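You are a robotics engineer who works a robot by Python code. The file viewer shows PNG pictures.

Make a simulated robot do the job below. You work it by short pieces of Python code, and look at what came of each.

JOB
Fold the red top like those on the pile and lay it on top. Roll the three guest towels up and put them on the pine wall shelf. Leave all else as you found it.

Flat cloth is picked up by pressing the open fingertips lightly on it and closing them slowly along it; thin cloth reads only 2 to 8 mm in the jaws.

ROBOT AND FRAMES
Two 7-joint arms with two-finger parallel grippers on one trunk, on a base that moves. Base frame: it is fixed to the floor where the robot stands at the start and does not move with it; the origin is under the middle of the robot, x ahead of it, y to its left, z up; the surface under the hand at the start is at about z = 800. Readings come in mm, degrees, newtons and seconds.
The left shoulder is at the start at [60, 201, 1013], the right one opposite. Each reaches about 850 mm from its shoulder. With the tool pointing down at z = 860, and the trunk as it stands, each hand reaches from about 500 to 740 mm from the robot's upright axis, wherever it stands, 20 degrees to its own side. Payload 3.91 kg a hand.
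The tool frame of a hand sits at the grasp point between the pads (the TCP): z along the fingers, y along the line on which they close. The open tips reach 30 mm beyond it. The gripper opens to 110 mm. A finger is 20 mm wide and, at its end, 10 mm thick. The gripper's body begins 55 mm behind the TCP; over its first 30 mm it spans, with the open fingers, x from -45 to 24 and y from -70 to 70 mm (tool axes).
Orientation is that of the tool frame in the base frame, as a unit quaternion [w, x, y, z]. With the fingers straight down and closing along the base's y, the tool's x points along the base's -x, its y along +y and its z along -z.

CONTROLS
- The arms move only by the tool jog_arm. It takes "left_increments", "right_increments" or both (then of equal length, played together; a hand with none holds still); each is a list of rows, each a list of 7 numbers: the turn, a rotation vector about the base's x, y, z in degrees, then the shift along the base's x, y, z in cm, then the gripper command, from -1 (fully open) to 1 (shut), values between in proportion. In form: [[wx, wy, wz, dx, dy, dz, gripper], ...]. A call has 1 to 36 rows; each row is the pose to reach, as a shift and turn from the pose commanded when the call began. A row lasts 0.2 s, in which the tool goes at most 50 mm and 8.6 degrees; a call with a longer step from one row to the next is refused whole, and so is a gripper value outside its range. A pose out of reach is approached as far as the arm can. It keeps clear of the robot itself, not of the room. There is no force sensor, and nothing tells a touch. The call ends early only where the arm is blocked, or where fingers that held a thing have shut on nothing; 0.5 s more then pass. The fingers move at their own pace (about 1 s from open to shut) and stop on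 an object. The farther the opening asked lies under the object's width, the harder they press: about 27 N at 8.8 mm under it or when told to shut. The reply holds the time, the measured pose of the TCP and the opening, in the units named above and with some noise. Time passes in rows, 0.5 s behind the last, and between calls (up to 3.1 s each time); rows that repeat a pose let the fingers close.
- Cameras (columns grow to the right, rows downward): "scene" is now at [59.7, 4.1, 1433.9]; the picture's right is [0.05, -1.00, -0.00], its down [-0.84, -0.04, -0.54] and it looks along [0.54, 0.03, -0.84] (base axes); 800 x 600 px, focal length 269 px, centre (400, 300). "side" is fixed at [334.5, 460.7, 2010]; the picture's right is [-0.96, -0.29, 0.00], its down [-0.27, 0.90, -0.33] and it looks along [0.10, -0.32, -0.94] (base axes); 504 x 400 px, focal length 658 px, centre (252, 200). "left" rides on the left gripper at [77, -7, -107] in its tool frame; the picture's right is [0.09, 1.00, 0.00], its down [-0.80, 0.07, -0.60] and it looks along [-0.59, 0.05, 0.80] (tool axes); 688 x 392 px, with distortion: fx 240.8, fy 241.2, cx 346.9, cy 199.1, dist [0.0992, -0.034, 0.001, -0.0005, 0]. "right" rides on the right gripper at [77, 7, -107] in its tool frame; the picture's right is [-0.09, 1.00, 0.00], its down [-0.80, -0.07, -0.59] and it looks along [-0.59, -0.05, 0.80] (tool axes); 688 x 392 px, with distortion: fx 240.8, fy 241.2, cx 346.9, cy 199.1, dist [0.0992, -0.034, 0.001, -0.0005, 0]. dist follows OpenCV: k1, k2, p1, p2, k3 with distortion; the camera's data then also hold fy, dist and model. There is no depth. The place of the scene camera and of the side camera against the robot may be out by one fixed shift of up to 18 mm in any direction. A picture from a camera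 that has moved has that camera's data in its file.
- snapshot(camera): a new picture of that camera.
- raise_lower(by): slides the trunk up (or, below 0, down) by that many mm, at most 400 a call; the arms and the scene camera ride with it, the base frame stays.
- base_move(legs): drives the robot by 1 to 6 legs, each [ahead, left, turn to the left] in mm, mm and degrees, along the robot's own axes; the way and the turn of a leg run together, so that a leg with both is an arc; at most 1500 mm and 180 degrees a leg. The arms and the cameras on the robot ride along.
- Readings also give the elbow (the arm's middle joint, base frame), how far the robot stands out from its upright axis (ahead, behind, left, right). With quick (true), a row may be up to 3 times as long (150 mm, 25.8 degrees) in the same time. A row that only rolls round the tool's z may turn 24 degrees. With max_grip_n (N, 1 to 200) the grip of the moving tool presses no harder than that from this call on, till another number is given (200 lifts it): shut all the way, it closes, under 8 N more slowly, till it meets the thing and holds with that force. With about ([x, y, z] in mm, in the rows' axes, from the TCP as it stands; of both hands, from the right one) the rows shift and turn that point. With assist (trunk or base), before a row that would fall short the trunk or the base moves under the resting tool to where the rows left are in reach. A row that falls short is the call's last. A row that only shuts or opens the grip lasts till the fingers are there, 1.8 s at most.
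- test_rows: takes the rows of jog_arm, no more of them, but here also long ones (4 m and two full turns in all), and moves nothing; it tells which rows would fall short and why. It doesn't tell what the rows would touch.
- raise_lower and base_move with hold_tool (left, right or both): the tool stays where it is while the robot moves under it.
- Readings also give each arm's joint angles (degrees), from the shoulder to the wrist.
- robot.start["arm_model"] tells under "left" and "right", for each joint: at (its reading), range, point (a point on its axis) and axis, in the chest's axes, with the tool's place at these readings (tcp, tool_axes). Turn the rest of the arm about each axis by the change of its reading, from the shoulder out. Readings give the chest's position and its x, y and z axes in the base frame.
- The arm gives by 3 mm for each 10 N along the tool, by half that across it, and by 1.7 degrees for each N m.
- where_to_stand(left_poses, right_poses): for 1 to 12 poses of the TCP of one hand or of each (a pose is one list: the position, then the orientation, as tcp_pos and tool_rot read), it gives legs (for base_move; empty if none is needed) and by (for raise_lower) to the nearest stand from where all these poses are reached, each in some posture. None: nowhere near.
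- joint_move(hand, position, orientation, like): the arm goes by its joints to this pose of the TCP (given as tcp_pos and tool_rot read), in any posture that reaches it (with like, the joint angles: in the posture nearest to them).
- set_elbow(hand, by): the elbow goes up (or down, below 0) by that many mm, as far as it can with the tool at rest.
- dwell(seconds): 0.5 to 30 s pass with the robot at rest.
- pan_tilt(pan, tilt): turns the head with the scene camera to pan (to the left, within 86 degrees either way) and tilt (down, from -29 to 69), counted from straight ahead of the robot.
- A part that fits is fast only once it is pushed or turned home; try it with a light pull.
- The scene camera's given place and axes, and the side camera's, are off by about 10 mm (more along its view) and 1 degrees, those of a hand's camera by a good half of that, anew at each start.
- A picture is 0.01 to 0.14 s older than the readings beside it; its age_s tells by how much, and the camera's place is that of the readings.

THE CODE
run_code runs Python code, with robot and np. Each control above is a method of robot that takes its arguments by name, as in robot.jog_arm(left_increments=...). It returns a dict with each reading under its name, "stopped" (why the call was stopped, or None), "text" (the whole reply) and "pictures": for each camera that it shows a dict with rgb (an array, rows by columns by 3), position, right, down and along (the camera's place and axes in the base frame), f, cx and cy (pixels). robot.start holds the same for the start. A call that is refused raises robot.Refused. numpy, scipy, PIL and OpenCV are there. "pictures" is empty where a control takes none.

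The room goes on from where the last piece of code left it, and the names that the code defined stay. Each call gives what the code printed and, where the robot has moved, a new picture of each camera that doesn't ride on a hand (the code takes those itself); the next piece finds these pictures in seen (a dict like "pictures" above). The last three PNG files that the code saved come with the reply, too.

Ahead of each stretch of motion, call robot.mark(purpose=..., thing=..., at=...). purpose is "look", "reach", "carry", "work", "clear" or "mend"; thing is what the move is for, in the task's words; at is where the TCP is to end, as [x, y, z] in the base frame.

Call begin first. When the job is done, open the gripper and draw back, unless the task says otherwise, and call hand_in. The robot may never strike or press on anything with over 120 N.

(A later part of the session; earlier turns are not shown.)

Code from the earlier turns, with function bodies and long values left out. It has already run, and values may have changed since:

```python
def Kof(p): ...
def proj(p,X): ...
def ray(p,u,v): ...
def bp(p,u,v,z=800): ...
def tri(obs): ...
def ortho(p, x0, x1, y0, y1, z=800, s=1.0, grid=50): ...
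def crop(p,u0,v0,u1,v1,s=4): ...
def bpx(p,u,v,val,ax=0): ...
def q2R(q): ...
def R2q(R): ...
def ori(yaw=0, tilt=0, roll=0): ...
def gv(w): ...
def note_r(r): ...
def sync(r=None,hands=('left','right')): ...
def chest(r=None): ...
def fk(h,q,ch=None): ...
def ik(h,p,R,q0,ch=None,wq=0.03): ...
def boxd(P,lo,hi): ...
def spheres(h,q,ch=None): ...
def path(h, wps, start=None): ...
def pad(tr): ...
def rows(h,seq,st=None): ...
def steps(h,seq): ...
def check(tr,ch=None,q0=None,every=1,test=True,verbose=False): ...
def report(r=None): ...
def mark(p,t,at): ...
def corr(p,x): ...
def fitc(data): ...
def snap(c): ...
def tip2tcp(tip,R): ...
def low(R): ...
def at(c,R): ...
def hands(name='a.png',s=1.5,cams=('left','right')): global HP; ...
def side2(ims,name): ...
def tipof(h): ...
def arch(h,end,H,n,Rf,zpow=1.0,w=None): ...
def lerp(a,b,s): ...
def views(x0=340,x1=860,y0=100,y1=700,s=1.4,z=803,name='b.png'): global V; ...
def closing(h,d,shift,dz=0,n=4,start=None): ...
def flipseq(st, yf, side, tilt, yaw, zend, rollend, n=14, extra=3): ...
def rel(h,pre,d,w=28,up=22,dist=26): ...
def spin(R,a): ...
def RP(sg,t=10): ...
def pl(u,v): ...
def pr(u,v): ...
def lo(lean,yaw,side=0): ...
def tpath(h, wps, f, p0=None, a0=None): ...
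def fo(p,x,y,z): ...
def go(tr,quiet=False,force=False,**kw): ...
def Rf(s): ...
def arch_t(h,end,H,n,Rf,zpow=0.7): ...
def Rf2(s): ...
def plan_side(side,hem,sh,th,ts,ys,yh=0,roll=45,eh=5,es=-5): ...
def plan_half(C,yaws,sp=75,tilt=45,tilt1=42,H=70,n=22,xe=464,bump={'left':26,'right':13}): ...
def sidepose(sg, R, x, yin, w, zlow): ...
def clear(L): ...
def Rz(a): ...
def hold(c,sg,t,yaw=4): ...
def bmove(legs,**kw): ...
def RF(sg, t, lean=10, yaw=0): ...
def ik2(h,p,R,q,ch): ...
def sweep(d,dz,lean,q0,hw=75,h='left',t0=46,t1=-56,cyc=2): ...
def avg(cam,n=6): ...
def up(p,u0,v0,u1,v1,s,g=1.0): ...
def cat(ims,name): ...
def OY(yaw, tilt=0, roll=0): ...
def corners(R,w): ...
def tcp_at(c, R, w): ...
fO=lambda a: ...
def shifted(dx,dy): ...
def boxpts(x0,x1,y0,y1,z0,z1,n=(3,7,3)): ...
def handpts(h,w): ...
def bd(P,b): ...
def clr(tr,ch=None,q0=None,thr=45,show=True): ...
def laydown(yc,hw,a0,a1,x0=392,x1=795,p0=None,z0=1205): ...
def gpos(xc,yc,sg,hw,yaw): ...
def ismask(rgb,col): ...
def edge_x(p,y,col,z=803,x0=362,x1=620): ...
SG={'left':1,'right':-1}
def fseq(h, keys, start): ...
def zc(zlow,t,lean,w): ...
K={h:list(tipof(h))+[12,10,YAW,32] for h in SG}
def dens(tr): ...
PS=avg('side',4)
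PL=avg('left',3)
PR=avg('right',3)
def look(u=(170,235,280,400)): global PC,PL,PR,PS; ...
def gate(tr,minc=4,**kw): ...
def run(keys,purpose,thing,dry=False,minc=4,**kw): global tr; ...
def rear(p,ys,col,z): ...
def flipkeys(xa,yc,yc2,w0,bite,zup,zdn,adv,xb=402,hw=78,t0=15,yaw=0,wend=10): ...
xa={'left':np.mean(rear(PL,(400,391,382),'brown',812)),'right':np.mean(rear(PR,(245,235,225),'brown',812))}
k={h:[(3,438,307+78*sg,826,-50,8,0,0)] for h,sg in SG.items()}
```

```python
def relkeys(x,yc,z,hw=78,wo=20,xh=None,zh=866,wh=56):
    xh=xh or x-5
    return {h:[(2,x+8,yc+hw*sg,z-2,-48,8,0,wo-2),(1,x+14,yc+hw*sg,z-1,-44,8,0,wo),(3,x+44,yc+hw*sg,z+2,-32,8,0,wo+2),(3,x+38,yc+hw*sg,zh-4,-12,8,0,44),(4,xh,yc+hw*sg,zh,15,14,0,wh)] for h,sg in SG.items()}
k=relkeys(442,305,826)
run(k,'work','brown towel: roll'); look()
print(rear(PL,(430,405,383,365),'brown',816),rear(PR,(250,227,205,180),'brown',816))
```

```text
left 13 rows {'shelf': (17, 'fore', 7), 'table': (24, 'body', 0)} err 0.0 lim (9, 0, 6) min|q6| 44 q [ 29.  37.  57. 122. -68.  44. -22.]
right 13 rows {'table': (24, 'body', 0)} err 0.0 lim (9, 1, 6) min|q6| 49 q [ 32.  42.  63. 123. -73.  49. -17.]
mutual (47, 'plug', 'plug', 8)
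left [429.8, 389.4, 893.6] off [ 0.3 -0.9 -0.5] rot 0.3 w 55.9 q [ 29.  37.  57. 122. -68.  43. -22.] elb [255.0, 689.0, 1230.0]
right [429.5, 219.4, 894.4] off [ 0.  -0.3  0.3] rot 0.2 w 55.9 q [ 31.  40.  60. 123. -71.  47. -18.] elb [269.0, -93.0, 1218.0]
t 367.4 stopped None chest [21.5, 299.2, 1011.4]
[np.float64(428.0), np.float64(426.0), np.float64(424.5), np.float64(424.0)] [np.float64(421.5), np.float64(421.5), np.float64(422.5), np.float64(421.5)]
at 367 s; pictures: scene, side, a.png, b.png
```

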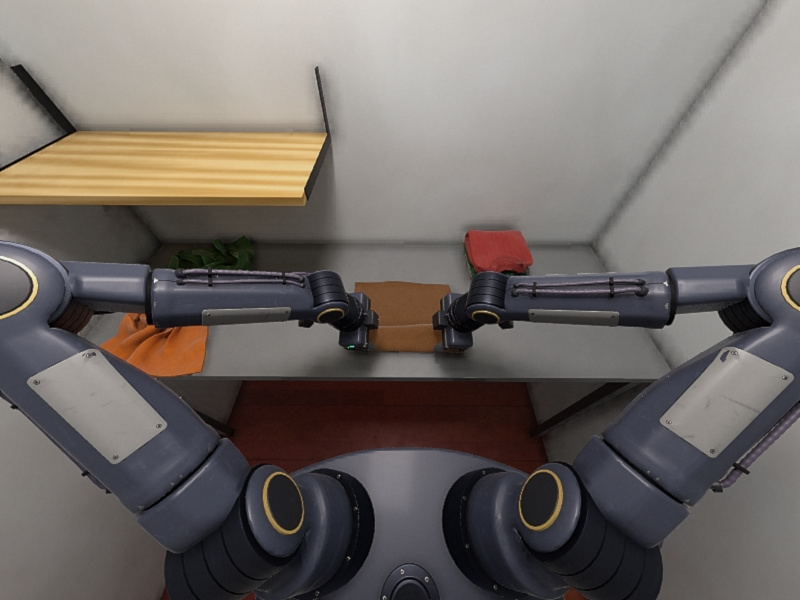

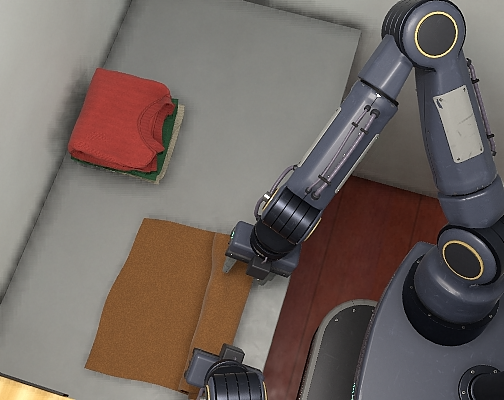

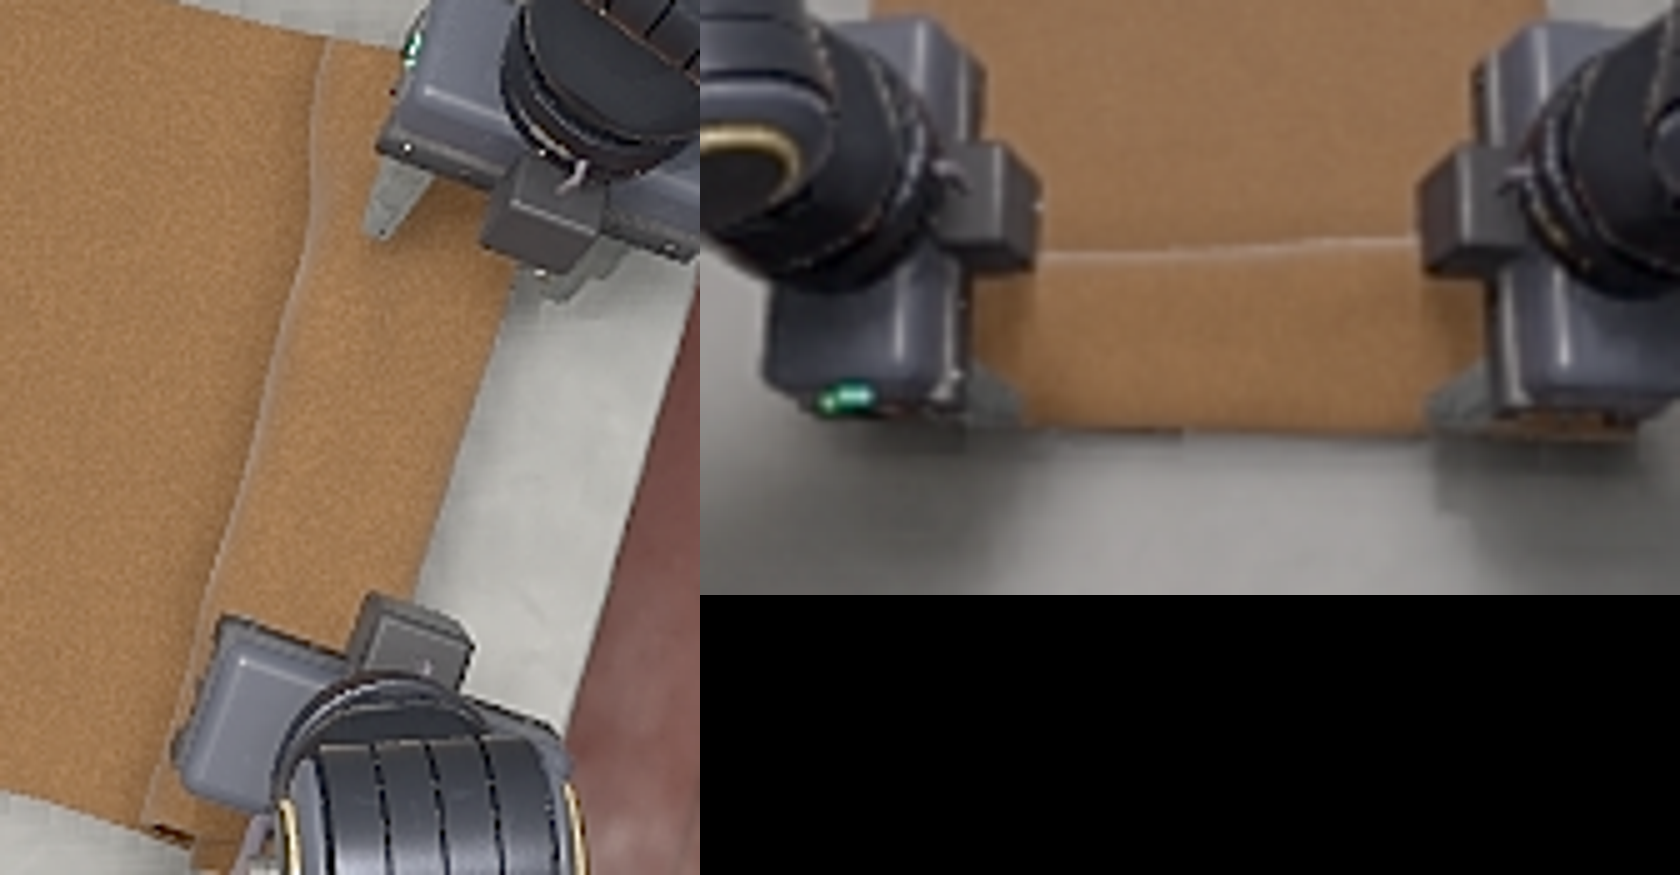

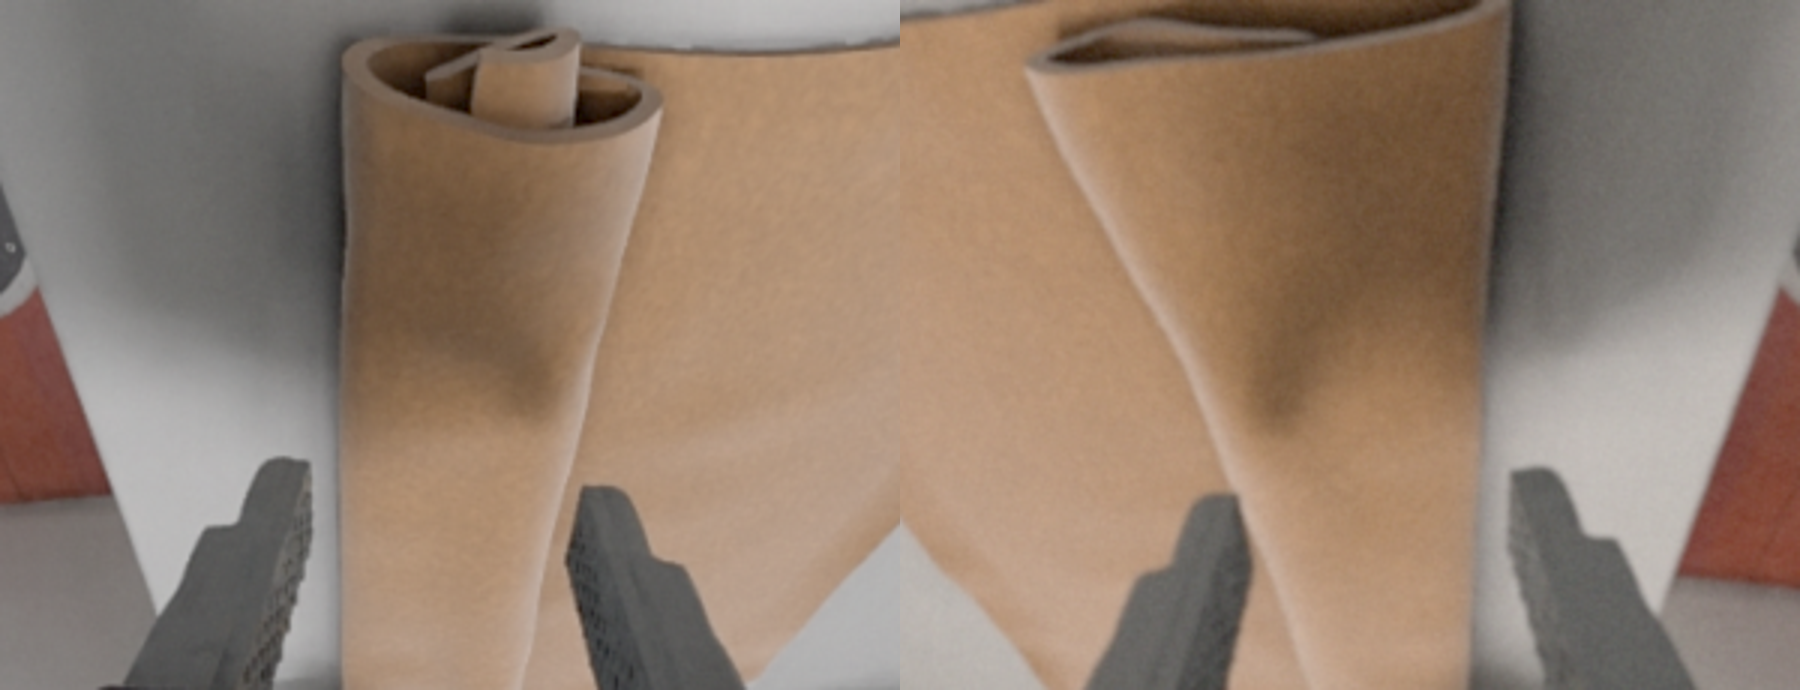

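```python
zp=zc(810,25,6,0)
k={h:[(2,436,305+78*sg,zp+22,25,8,0,20),(2,438,305+78*sg,zp+3,25,6,0,0),(1,442,305+78*sg,zp,25,6,0,0),(5,505,305+78*sg,zp,25,6,0,0)] for h,sg in SG.items()}
run(k,'work','brown towel: roll'); look()
```

```text
left 10 rows {} err 0.0 lim (22, 1, 4) min|q6| 43 q [ 19.  49.  45. 117. -97.  47.  -3.]
right 10 rows {} err 0.0 lim (22, 1, 4) min|q6| 47 q [ 20.  51.  48. 117. -98.  51.  -1.]
mutual (38, 'plug', 'plug', 9)
left [492.5, 385.3, 841.4] off [ 0.1 -0.8 -0.7] rot 0.4 w 0.0 q [ 15.  46.  40. 117. -95.  43.  -2.] elb [313.0, 643.0, 1210.0]
right [492.4, 223.6, 841.5] off [ 0.  -0.3 -0.6] rot 0.2 w 0.0 q [ 18.  49.  45. 117. -97.  48.   0.] elb [325.0, -50.0, 1193.0]
t 369.9 stopped None chest [22.2, 299.2, 1011.5]
at 370 s; pictures: scene, side, a.png, b.png
```

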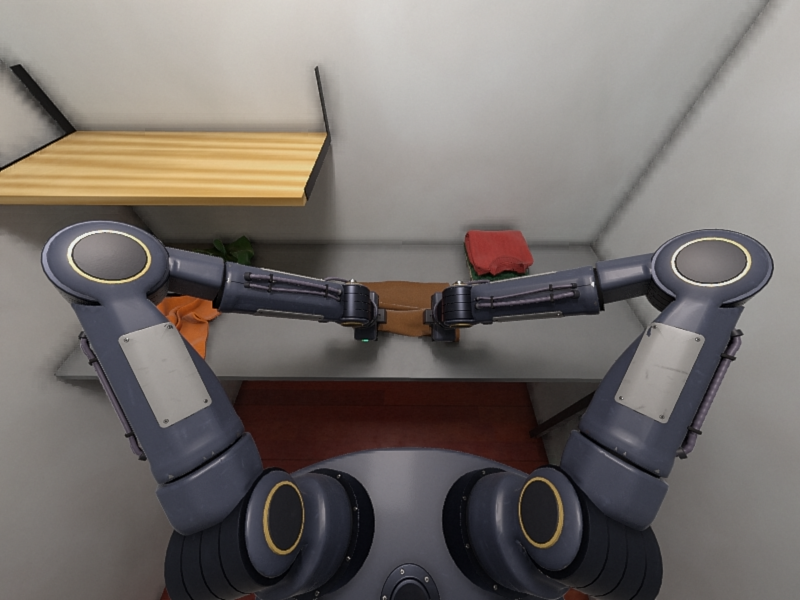

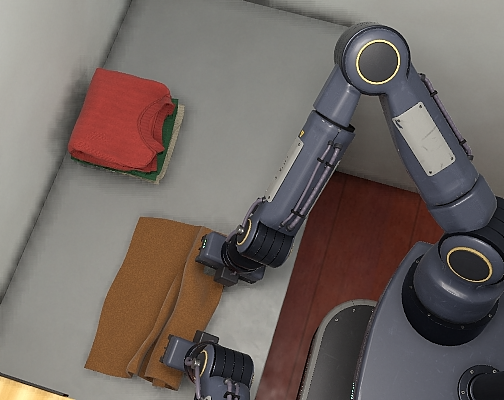

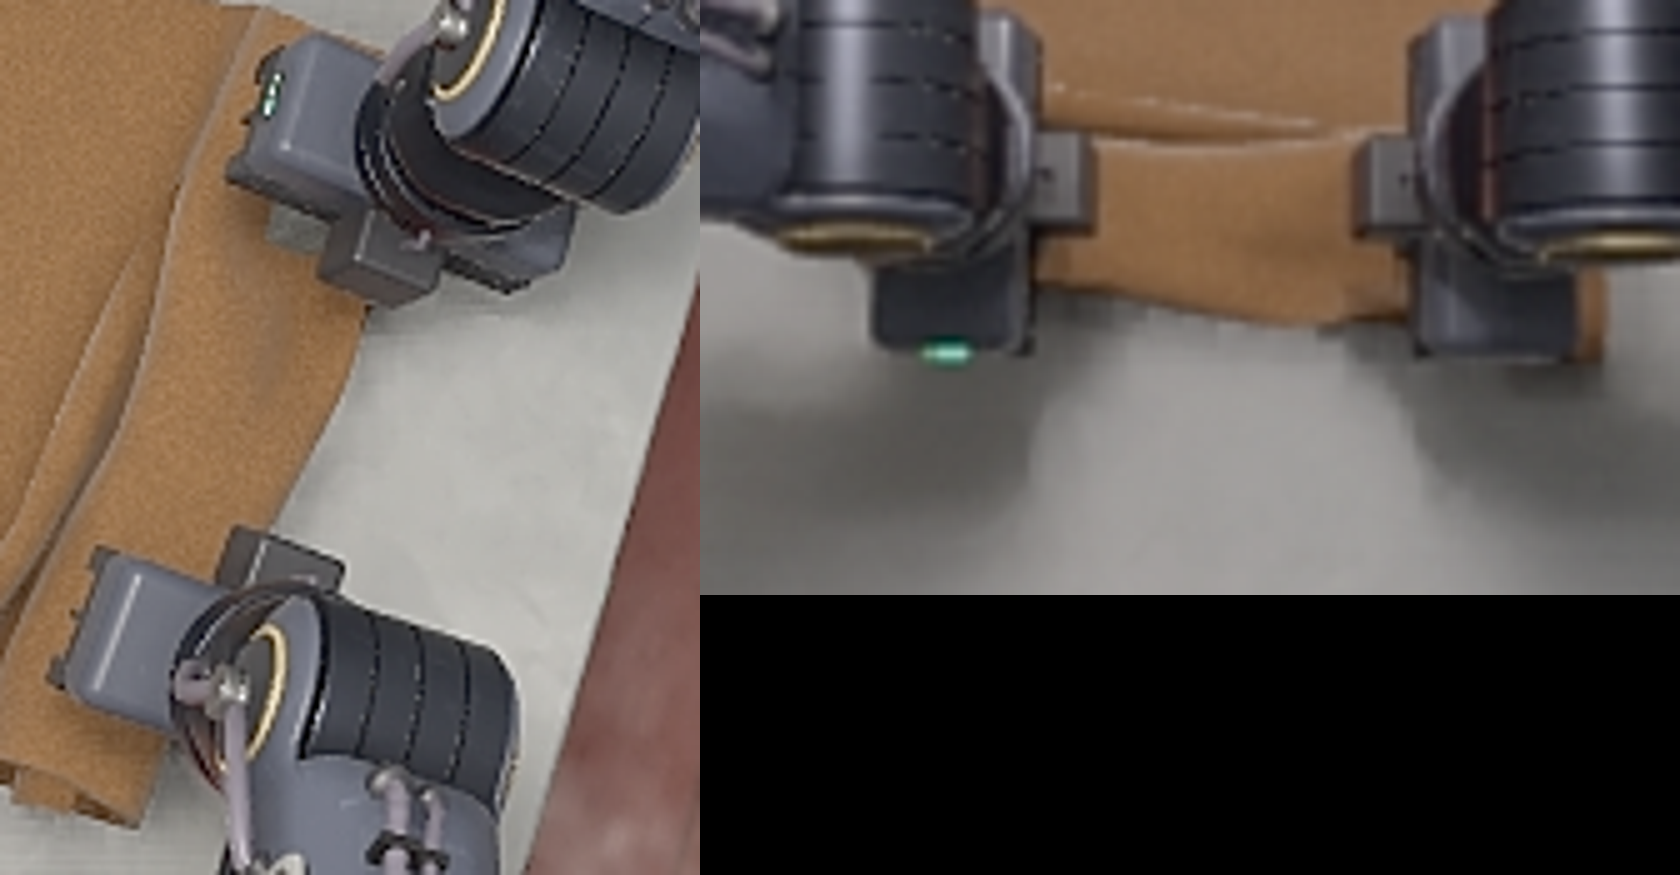

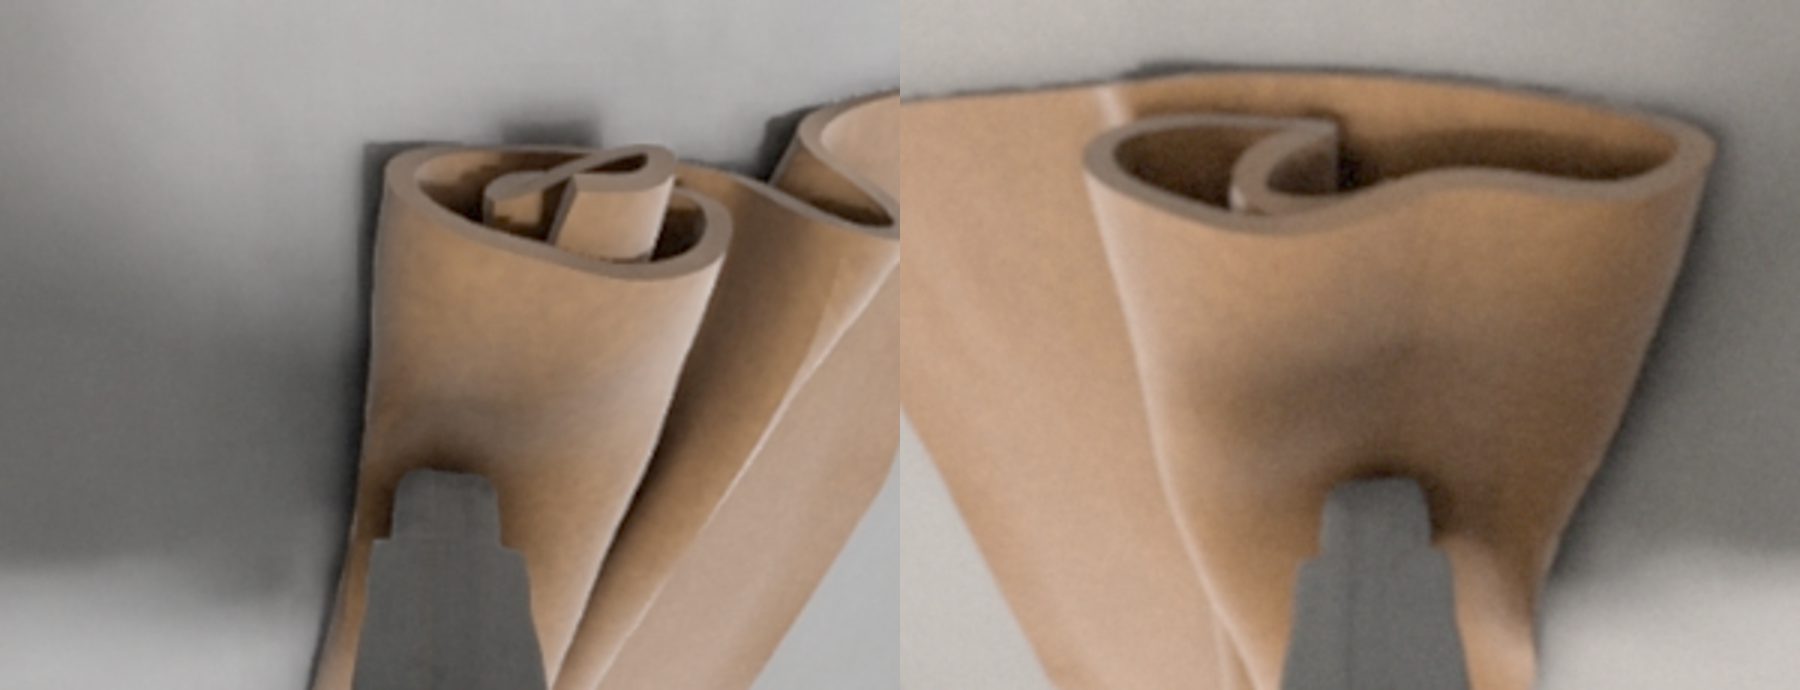

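```python
views(420,740,110,500,2.2,803,'v.png')
print(bp(PS,84.5,368,803),bp(PS,139.5,216.5,803))
```

```text
[664.12274667 461.00156681 803.        ] [668.31196876 166.30136786 803.        ]
at 370 s; pictures: v.png
```

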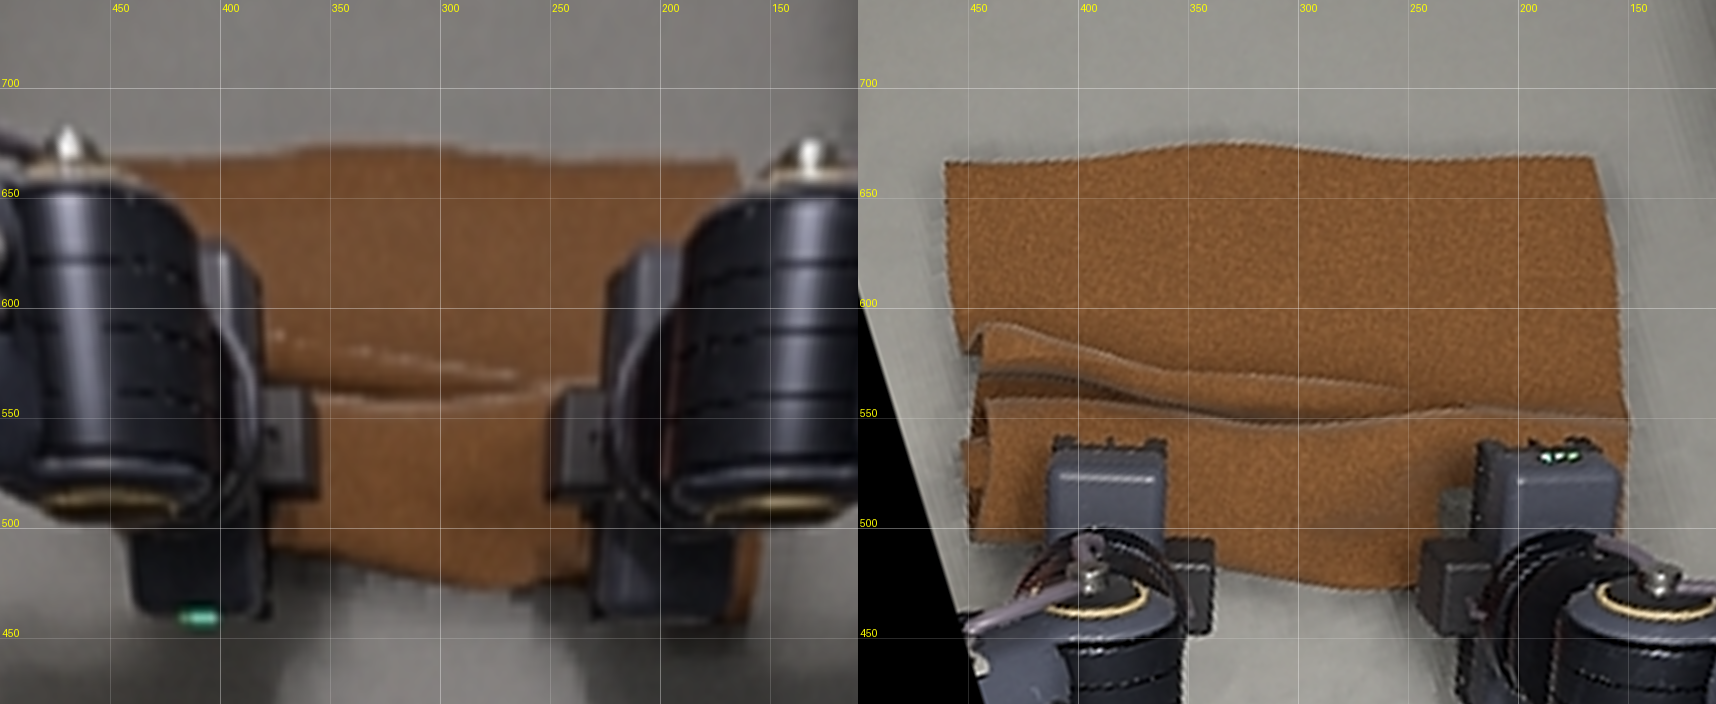

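```python
def farpinch(xe,yc,hw,t0=6):
    k={}
    for h,sg in SG.items():
        x=xe[h]+4-16; y=yc+hw*sg; z0=zc(799.4,t0,4,32)
        k[h]=[(2,520,305+80*sg,848,25,6,0,20),(4,x-8,y,836,t0+8,4,0,32),(2,x,y,z0+6,t0,4,0,32),(1,x,y,z0,t0,4,0,32),(4,x-8,y,zc(799.4,t0+10,4,13),t0+10,4,0,13),(1,x-10,y,zc(799.4,t0+12,4,4),t0+12,4,0,0),(1,x-10,y,zc(799.4,t0+12,4,4),t0+12,4,0,0)]
    return k
k=farpinch({'left':666,'right':668},313,90)
try: run(k,'mend','brown towel',dry=True)
except RuntimeError as e: print(e)
k2={h:k[h]+[(5,655,305+90*sg,900,55,2,0,0),(5,700,295+90*sg,1075,68,0,0,0),(5,790,288+90*sg,1228,72,0,0,0),(2,780,288+90*sg,1200,70,0,0,0),(11,460,298+90*sg,872,20,6,0,0),(3,402,298+90*sg,828,-5,6,0,0)] for h,sg in SG.items()}
try: run(k2,'mend','brown towel',dry=True)
except RuntimeError as e: print(e)
```

```text
left 15 rows {'shelf': (6, 'fore', 6)} err 0.0 lim (36, 0, 4) min|q6| 44 q [ 15.  62.  43.  80. -75.  55. -39.]
right 15 rows {} err 0.0 lim (36, 0, 4) min|q6| 49 q [ 15.  65.  47.  79. -79.  58. -36.]
mutual (40, 'plug', 'plug', 0)
[array([42.3,  4.8]), array([42.6,  4.8])]
left 50 rows {'shelf': (4, 'cam', 38), 'brk1a': (5, 'cam', 37)} err 0.0 lim (32, 44, 4) min|q6| 44 q [ 24.  50.  55. 113. -58.  64. -26.]
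right 50 rows {} err 0.0 lim (31, 44, 4) min|q6| 49 q [ 28.  50.  58. 114. -60.  65. -24.]
mutual (36, 'plug', 'plug', 31)
[array([48.3, 10. ]), array([48.2, 10. ])]
at 370 s; pictures: none, as the robot has not moved
```

```python
def farpinch(xe,yc,hw,t0=9):
    k={}
    for h,sg in SG.items():
        x=xe[h]+4-16; y=yc+hw*sg; ln=0 if sg>0 else 5; z0=zc(799.0,t0,ln,32)
        k[h]=[(2,520,305+80*sg,848,27,4,0,20),(4,x-12,y,832,t0+10,ln,0,32),(2,x,y,z0+6,t0,ln,0,32),(1,x,y,z0,t0,ln,0,32),(4,x-8,y,zc(799.2,t0+6,ln,13),t0+6,ln,0,13),(1,x-10,y,zc(799.4,t0+8,ln,4),t0+8,ln,0,0),(1,x-10,y,zc(799.4,t0+8,ln,4),t0+8,ln,0,0)]
    return k
k=farpinch({'left':666,'right':668},313,88)
LN={'left':-8,'right':10}
def hanglay(yc,hw=88):
    return {h:[(6,655,yc+20+hw*sg,900,55,LN[h]*.6,0,0),(5,700,yc+6+hw*sg,1075,68,LN[h],0,0),(6,790,yc+hw*sg,1228,72,LN[h],0,0),(2,780,yc+hw*sg,1200,70,LN[h],0,0),(12,460,yc+hw*sg,872,20,4,0,0),(3,402,yc+hw*sg,828,-5,6,0,0)] for h,sg in SG.items()}
k2=hanglay(284)
run({h:k[h]+k2[h] for h in SG},'mend','brown towel',dry=True)
run(k,'mend','brown towel: pinch the far edge to lay it out again'); hands('h.png',1.2)
```

```text
left 52 rows {'shelf': (16, 'fore', 6)} err 0.0 lim (33, 46, 4) min|q6| 45 q [ 21.  51.  54. 112. -58.  64. -24.]
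right 52 rows {} err 0.0 lim (31, 46, 4) min|q6| 36 q [ 29.  48.  57. 115. -58.  64. -27.]
mutual (33, 'plug', 'plug', 1)
[array([43.8,  9.3]), array([43.8,  9.3])]
left 15 rows {'shelf': (16, 'fore', 6)} err 0.0 lim (35, 0, 4) min|q6| 45 q [ 11.  63.  41.  78. -76.  59. -37.]
right 15 rows {} err 0.0 lim (35, 0, 4) min|q6| 50 q [ 15.  65.  47.  78. -78.  59. -37.]
mutual (33, 'plug', 'plug', 1)
left [636.5, 399.1, 834.4] off [ 1.3 -1.9  2.8] rot 0.4 w 3.8 q [ 10.  62.  40.  78. -74.  58. -38.] elb [371.0, 609.0, 1142.0]
right [637.3, 223.0, 834.5] off [0.  0.6 2.3] rot 0.4 w 0.0 q [ 14.  64.  46.  78. -76.  58. -37.] elb [378.0, -20.0, 1124.0]
t 373.3 stopped None chest [22.3, 299.2, 1012.0]
at 373 s; pictures: scene, side, h.png
```

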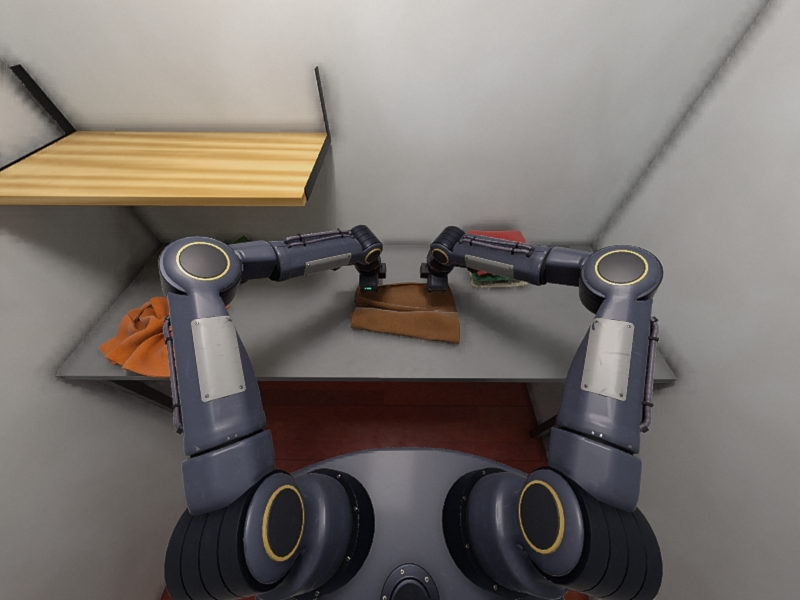

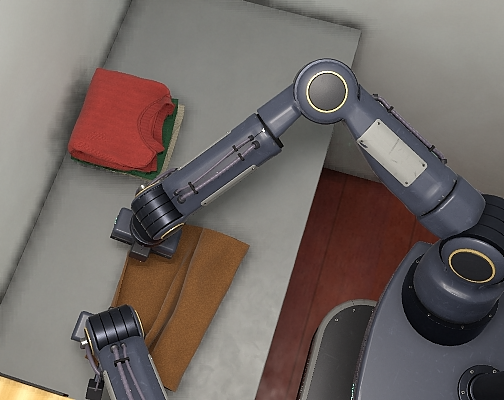

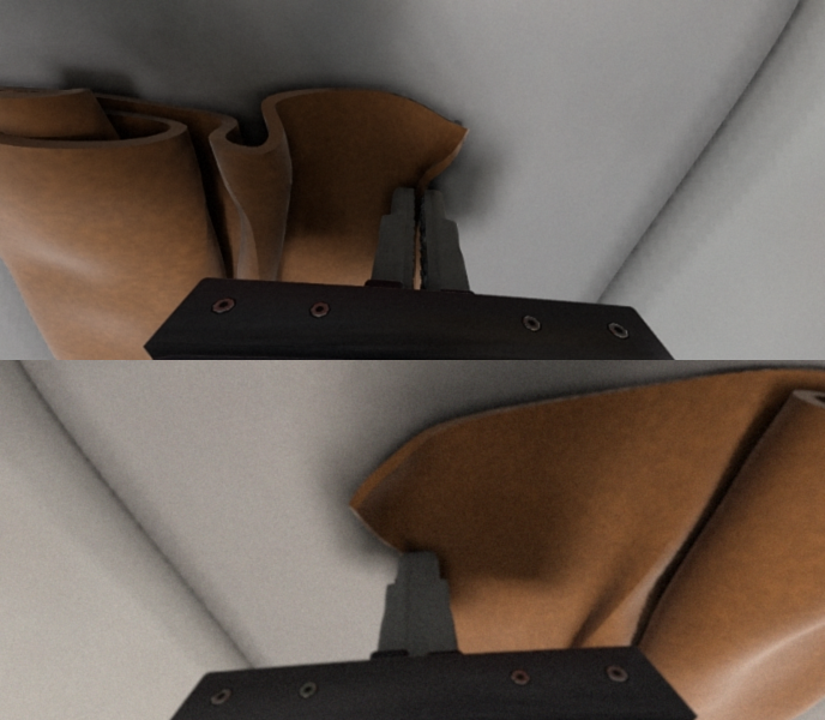

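```python
PR=avg('right',3)
side2([ortho(PR,600,700,150,260,804,6,10),ortho(avg('side',3),600,700,150,360,804,4,20)],'a.png')
```

```text
at 373 s; pictures: a.png
```

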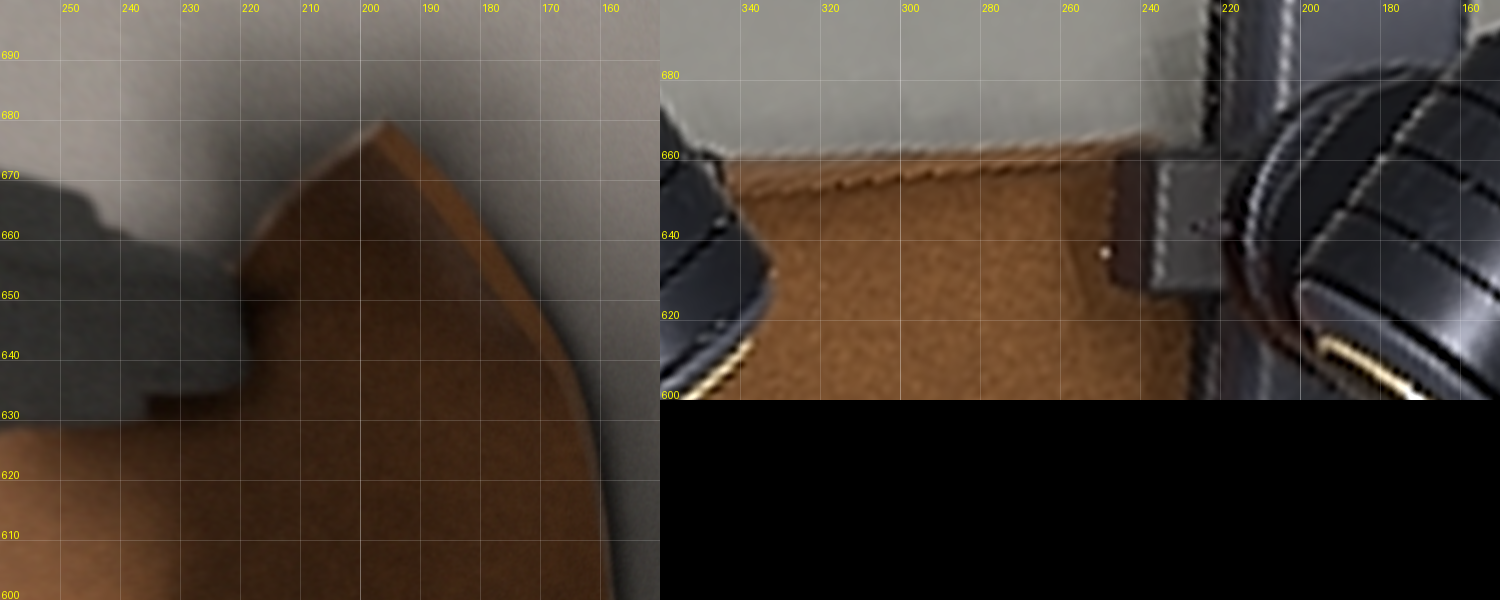

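```python
def run1(h,keys,purpose,thing):
    seq,Kn=fseq(h,keys,K[h]); t=dens({h:seq}); gate(t); mark(purpose,thing,t[h][-1][0].round().tolist()); go(t); K[h]=Kn
z0=zc(799.3,0,4,36)
run1('right',[(2,646,225,826,10,4,0,14),(2,653,225,826,0,4,0,38),(2,652,225,z0,0,4,0,36),(4,644,225,z0,0,4,0,13),(1,642,225,z0,0,4,0,0),(1,642,225,z0,0,4,0,0)],'mend','brown towel: pinch the far edge again')
hands('h.png',1.2)
```

```text
right 12 rows {} err 0.0 lim (34, 3, 6) min|q6| 63 q [ 10.  73.  49.  57. -64.  78. -52.]
left [636.4, 399.2, 834.4] off [ 1.2 -1.8  2.8] rot 0.4 w 3.8 q [ 10.  62.  40.  78. -74.  58. -38.] elb [371.0, 609.0, 1142.0]
right [643.0, 223.1, 834.0] off [1.  0.2 4.1] rot 0.4 w 5.3 q [  9.  71.  47.  58. -62.  77. -52.] elb [399.0, 17.0, 1096.0]
t 376.0 stopped None chest [22.2, 299.3, 1012.0]
at 376 s; pictures: scene, side, h.png
```

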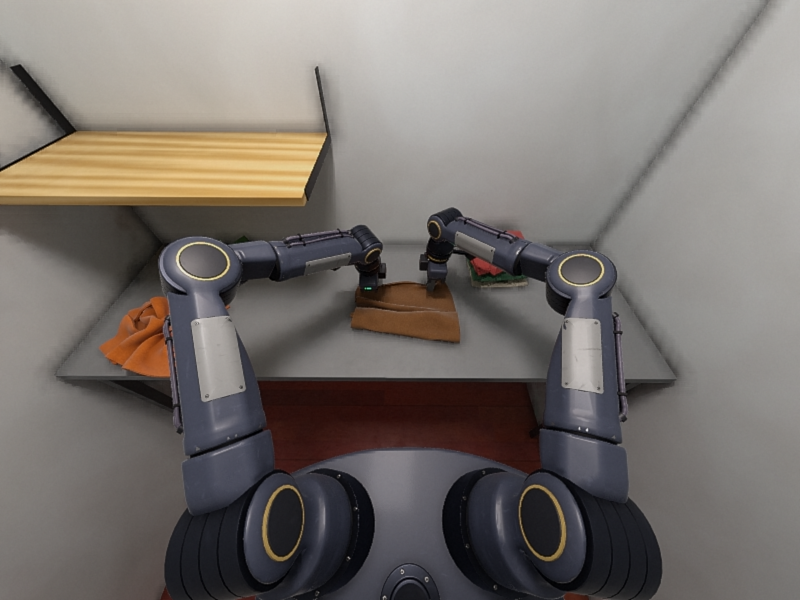

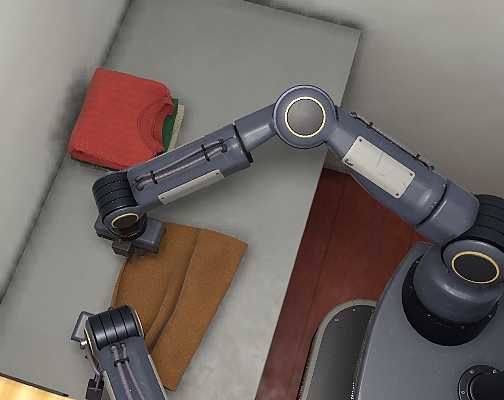

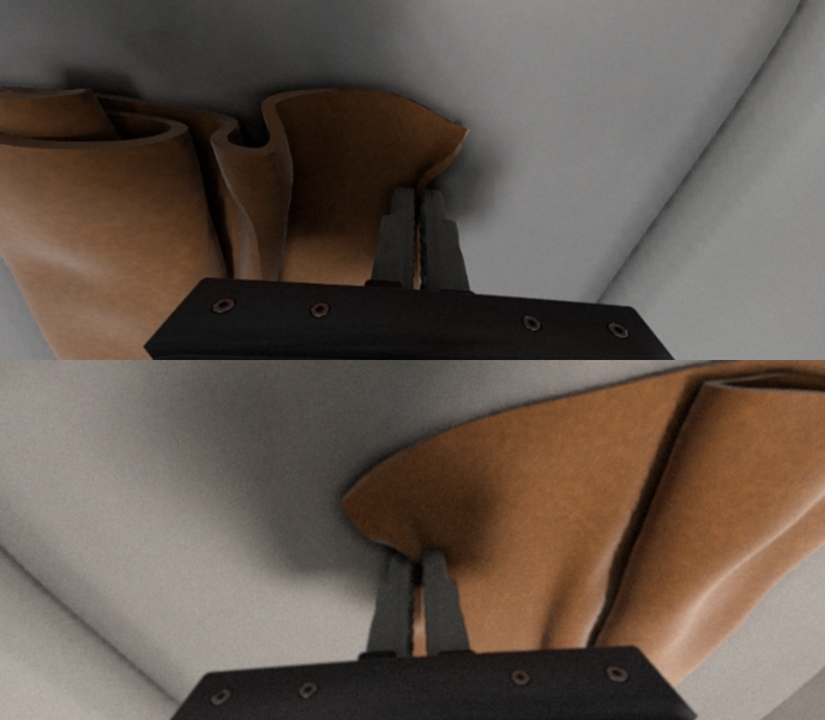

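```python
k2=hanglay(284)
ka={h:[(7,)+k2[h][0][1:]]+k2[h][1:3] for h in SG}; kb={h:k2[h][3:] for h in SG}
run(ka,'mend','brown towel: hang it out again'); hands('h.png',1.2)
```

```text
left 21 rows {} err 0.0 lim (38, 10, 5) min|q6| 47 q [ -11.   50.   42.   49. -104.   56.  -32.]
right 21 rows {} err 0.0 lim (30, 10, 5) min|q6| 33 q [  9.  45.  56.  58. -90.  39. -49.]
mutual (34, 'plug', 'plug', 11)
left [763.0, 367.7, 1237.0] off [ 1.3 -0.1 -0.2] rot 0.2 w 3.4 q [ -12.   49.   38.   50. -102.   55.  -31.] elb [327.0, 529.0, 1239.0]
right [762.0, 190.3, 1236.2] off [ 0.1 -0.5 -0.9] rot 0.2 w 5.3 q [  7.  42.  50.  59. -85.  36. -48.] elb [309.0, -11.0, 1237.0]
t 381.4 stopped None chest [22.8, 298.9, 1011.8]
at 381 s; pictures: scene, side, h.png
```

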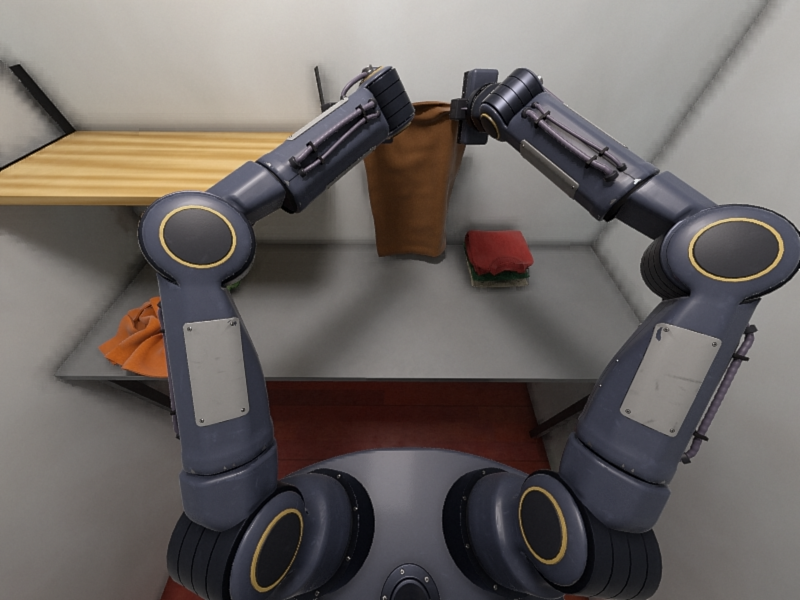

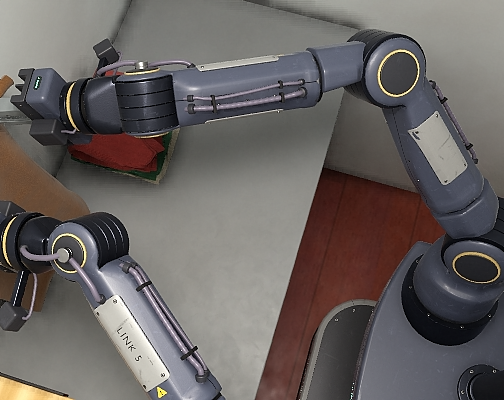

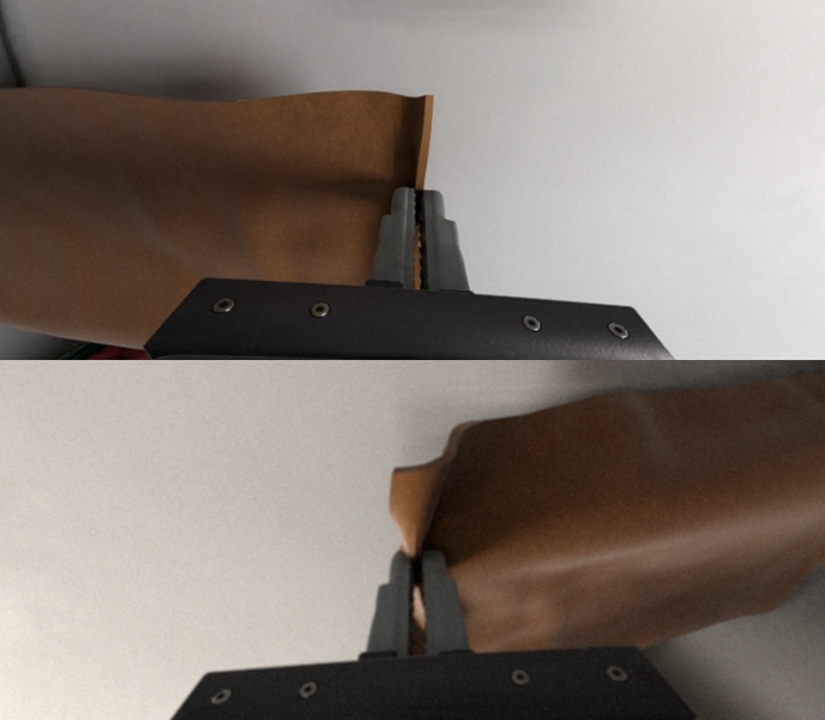

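```python
xb={'left':398,'right':411}; xf={'left':481,'right':471}
kb={h:[(2,780,284+88*sg,1200,70,LN[h],0,0),(12,xb[h]+58,284+89*sg,872,20,4,0,0),(3,xb[h],284+89*sg,828,-8,6,0,0),(3,xb[h]+40,284+89*sg,832,-30,7,0,0),(3,xf[h],284+89*sg,820,-45,8,0,0)] for h,sg in SG.items()}
run(kb,'work','brown towel: lay it out and start the roll'); look(); views(360,860,100,480,1.8,803,'v.png')
```

```text
left 25 rows {'shelf': (29, 'cam', 6), 'table': (28, 'body', 24)} err 0.0 lim (8, 24, 6) min|q6| 49 q [ 10.  77.  45.  56. -34. 107. -50.]
right 25 rows {'table': (28, 'body', 24)} err 0.0 lim (10, 24, 6) min|q6| 35 q [ 15.  72.  43.  62. -34. 105. -51.]
mutual (35, 'plug', 'plug', 2)
left [501.5, 376.6, 840.8] off [-0.5 -0.6 -0.2] rot 0.2 w 3.4 q [ 10.  76.  44.  56. -34. 106. -50.] elb [401.0, 585.0, 1069.0]
right [491.7, 190.1, 841.6] off [-0.3 -0.7  0.6] rot 0.4 w 5.3 q [ 15.  71.  41.  63. -32. 104. -52.] elb [393.0, -11.0, 1087.0]
t 387.0 stopped None chest [22.9, 299.1, 1012.2]
at 387 s; pictures: scene, side, a.png, b.png, v.png
```

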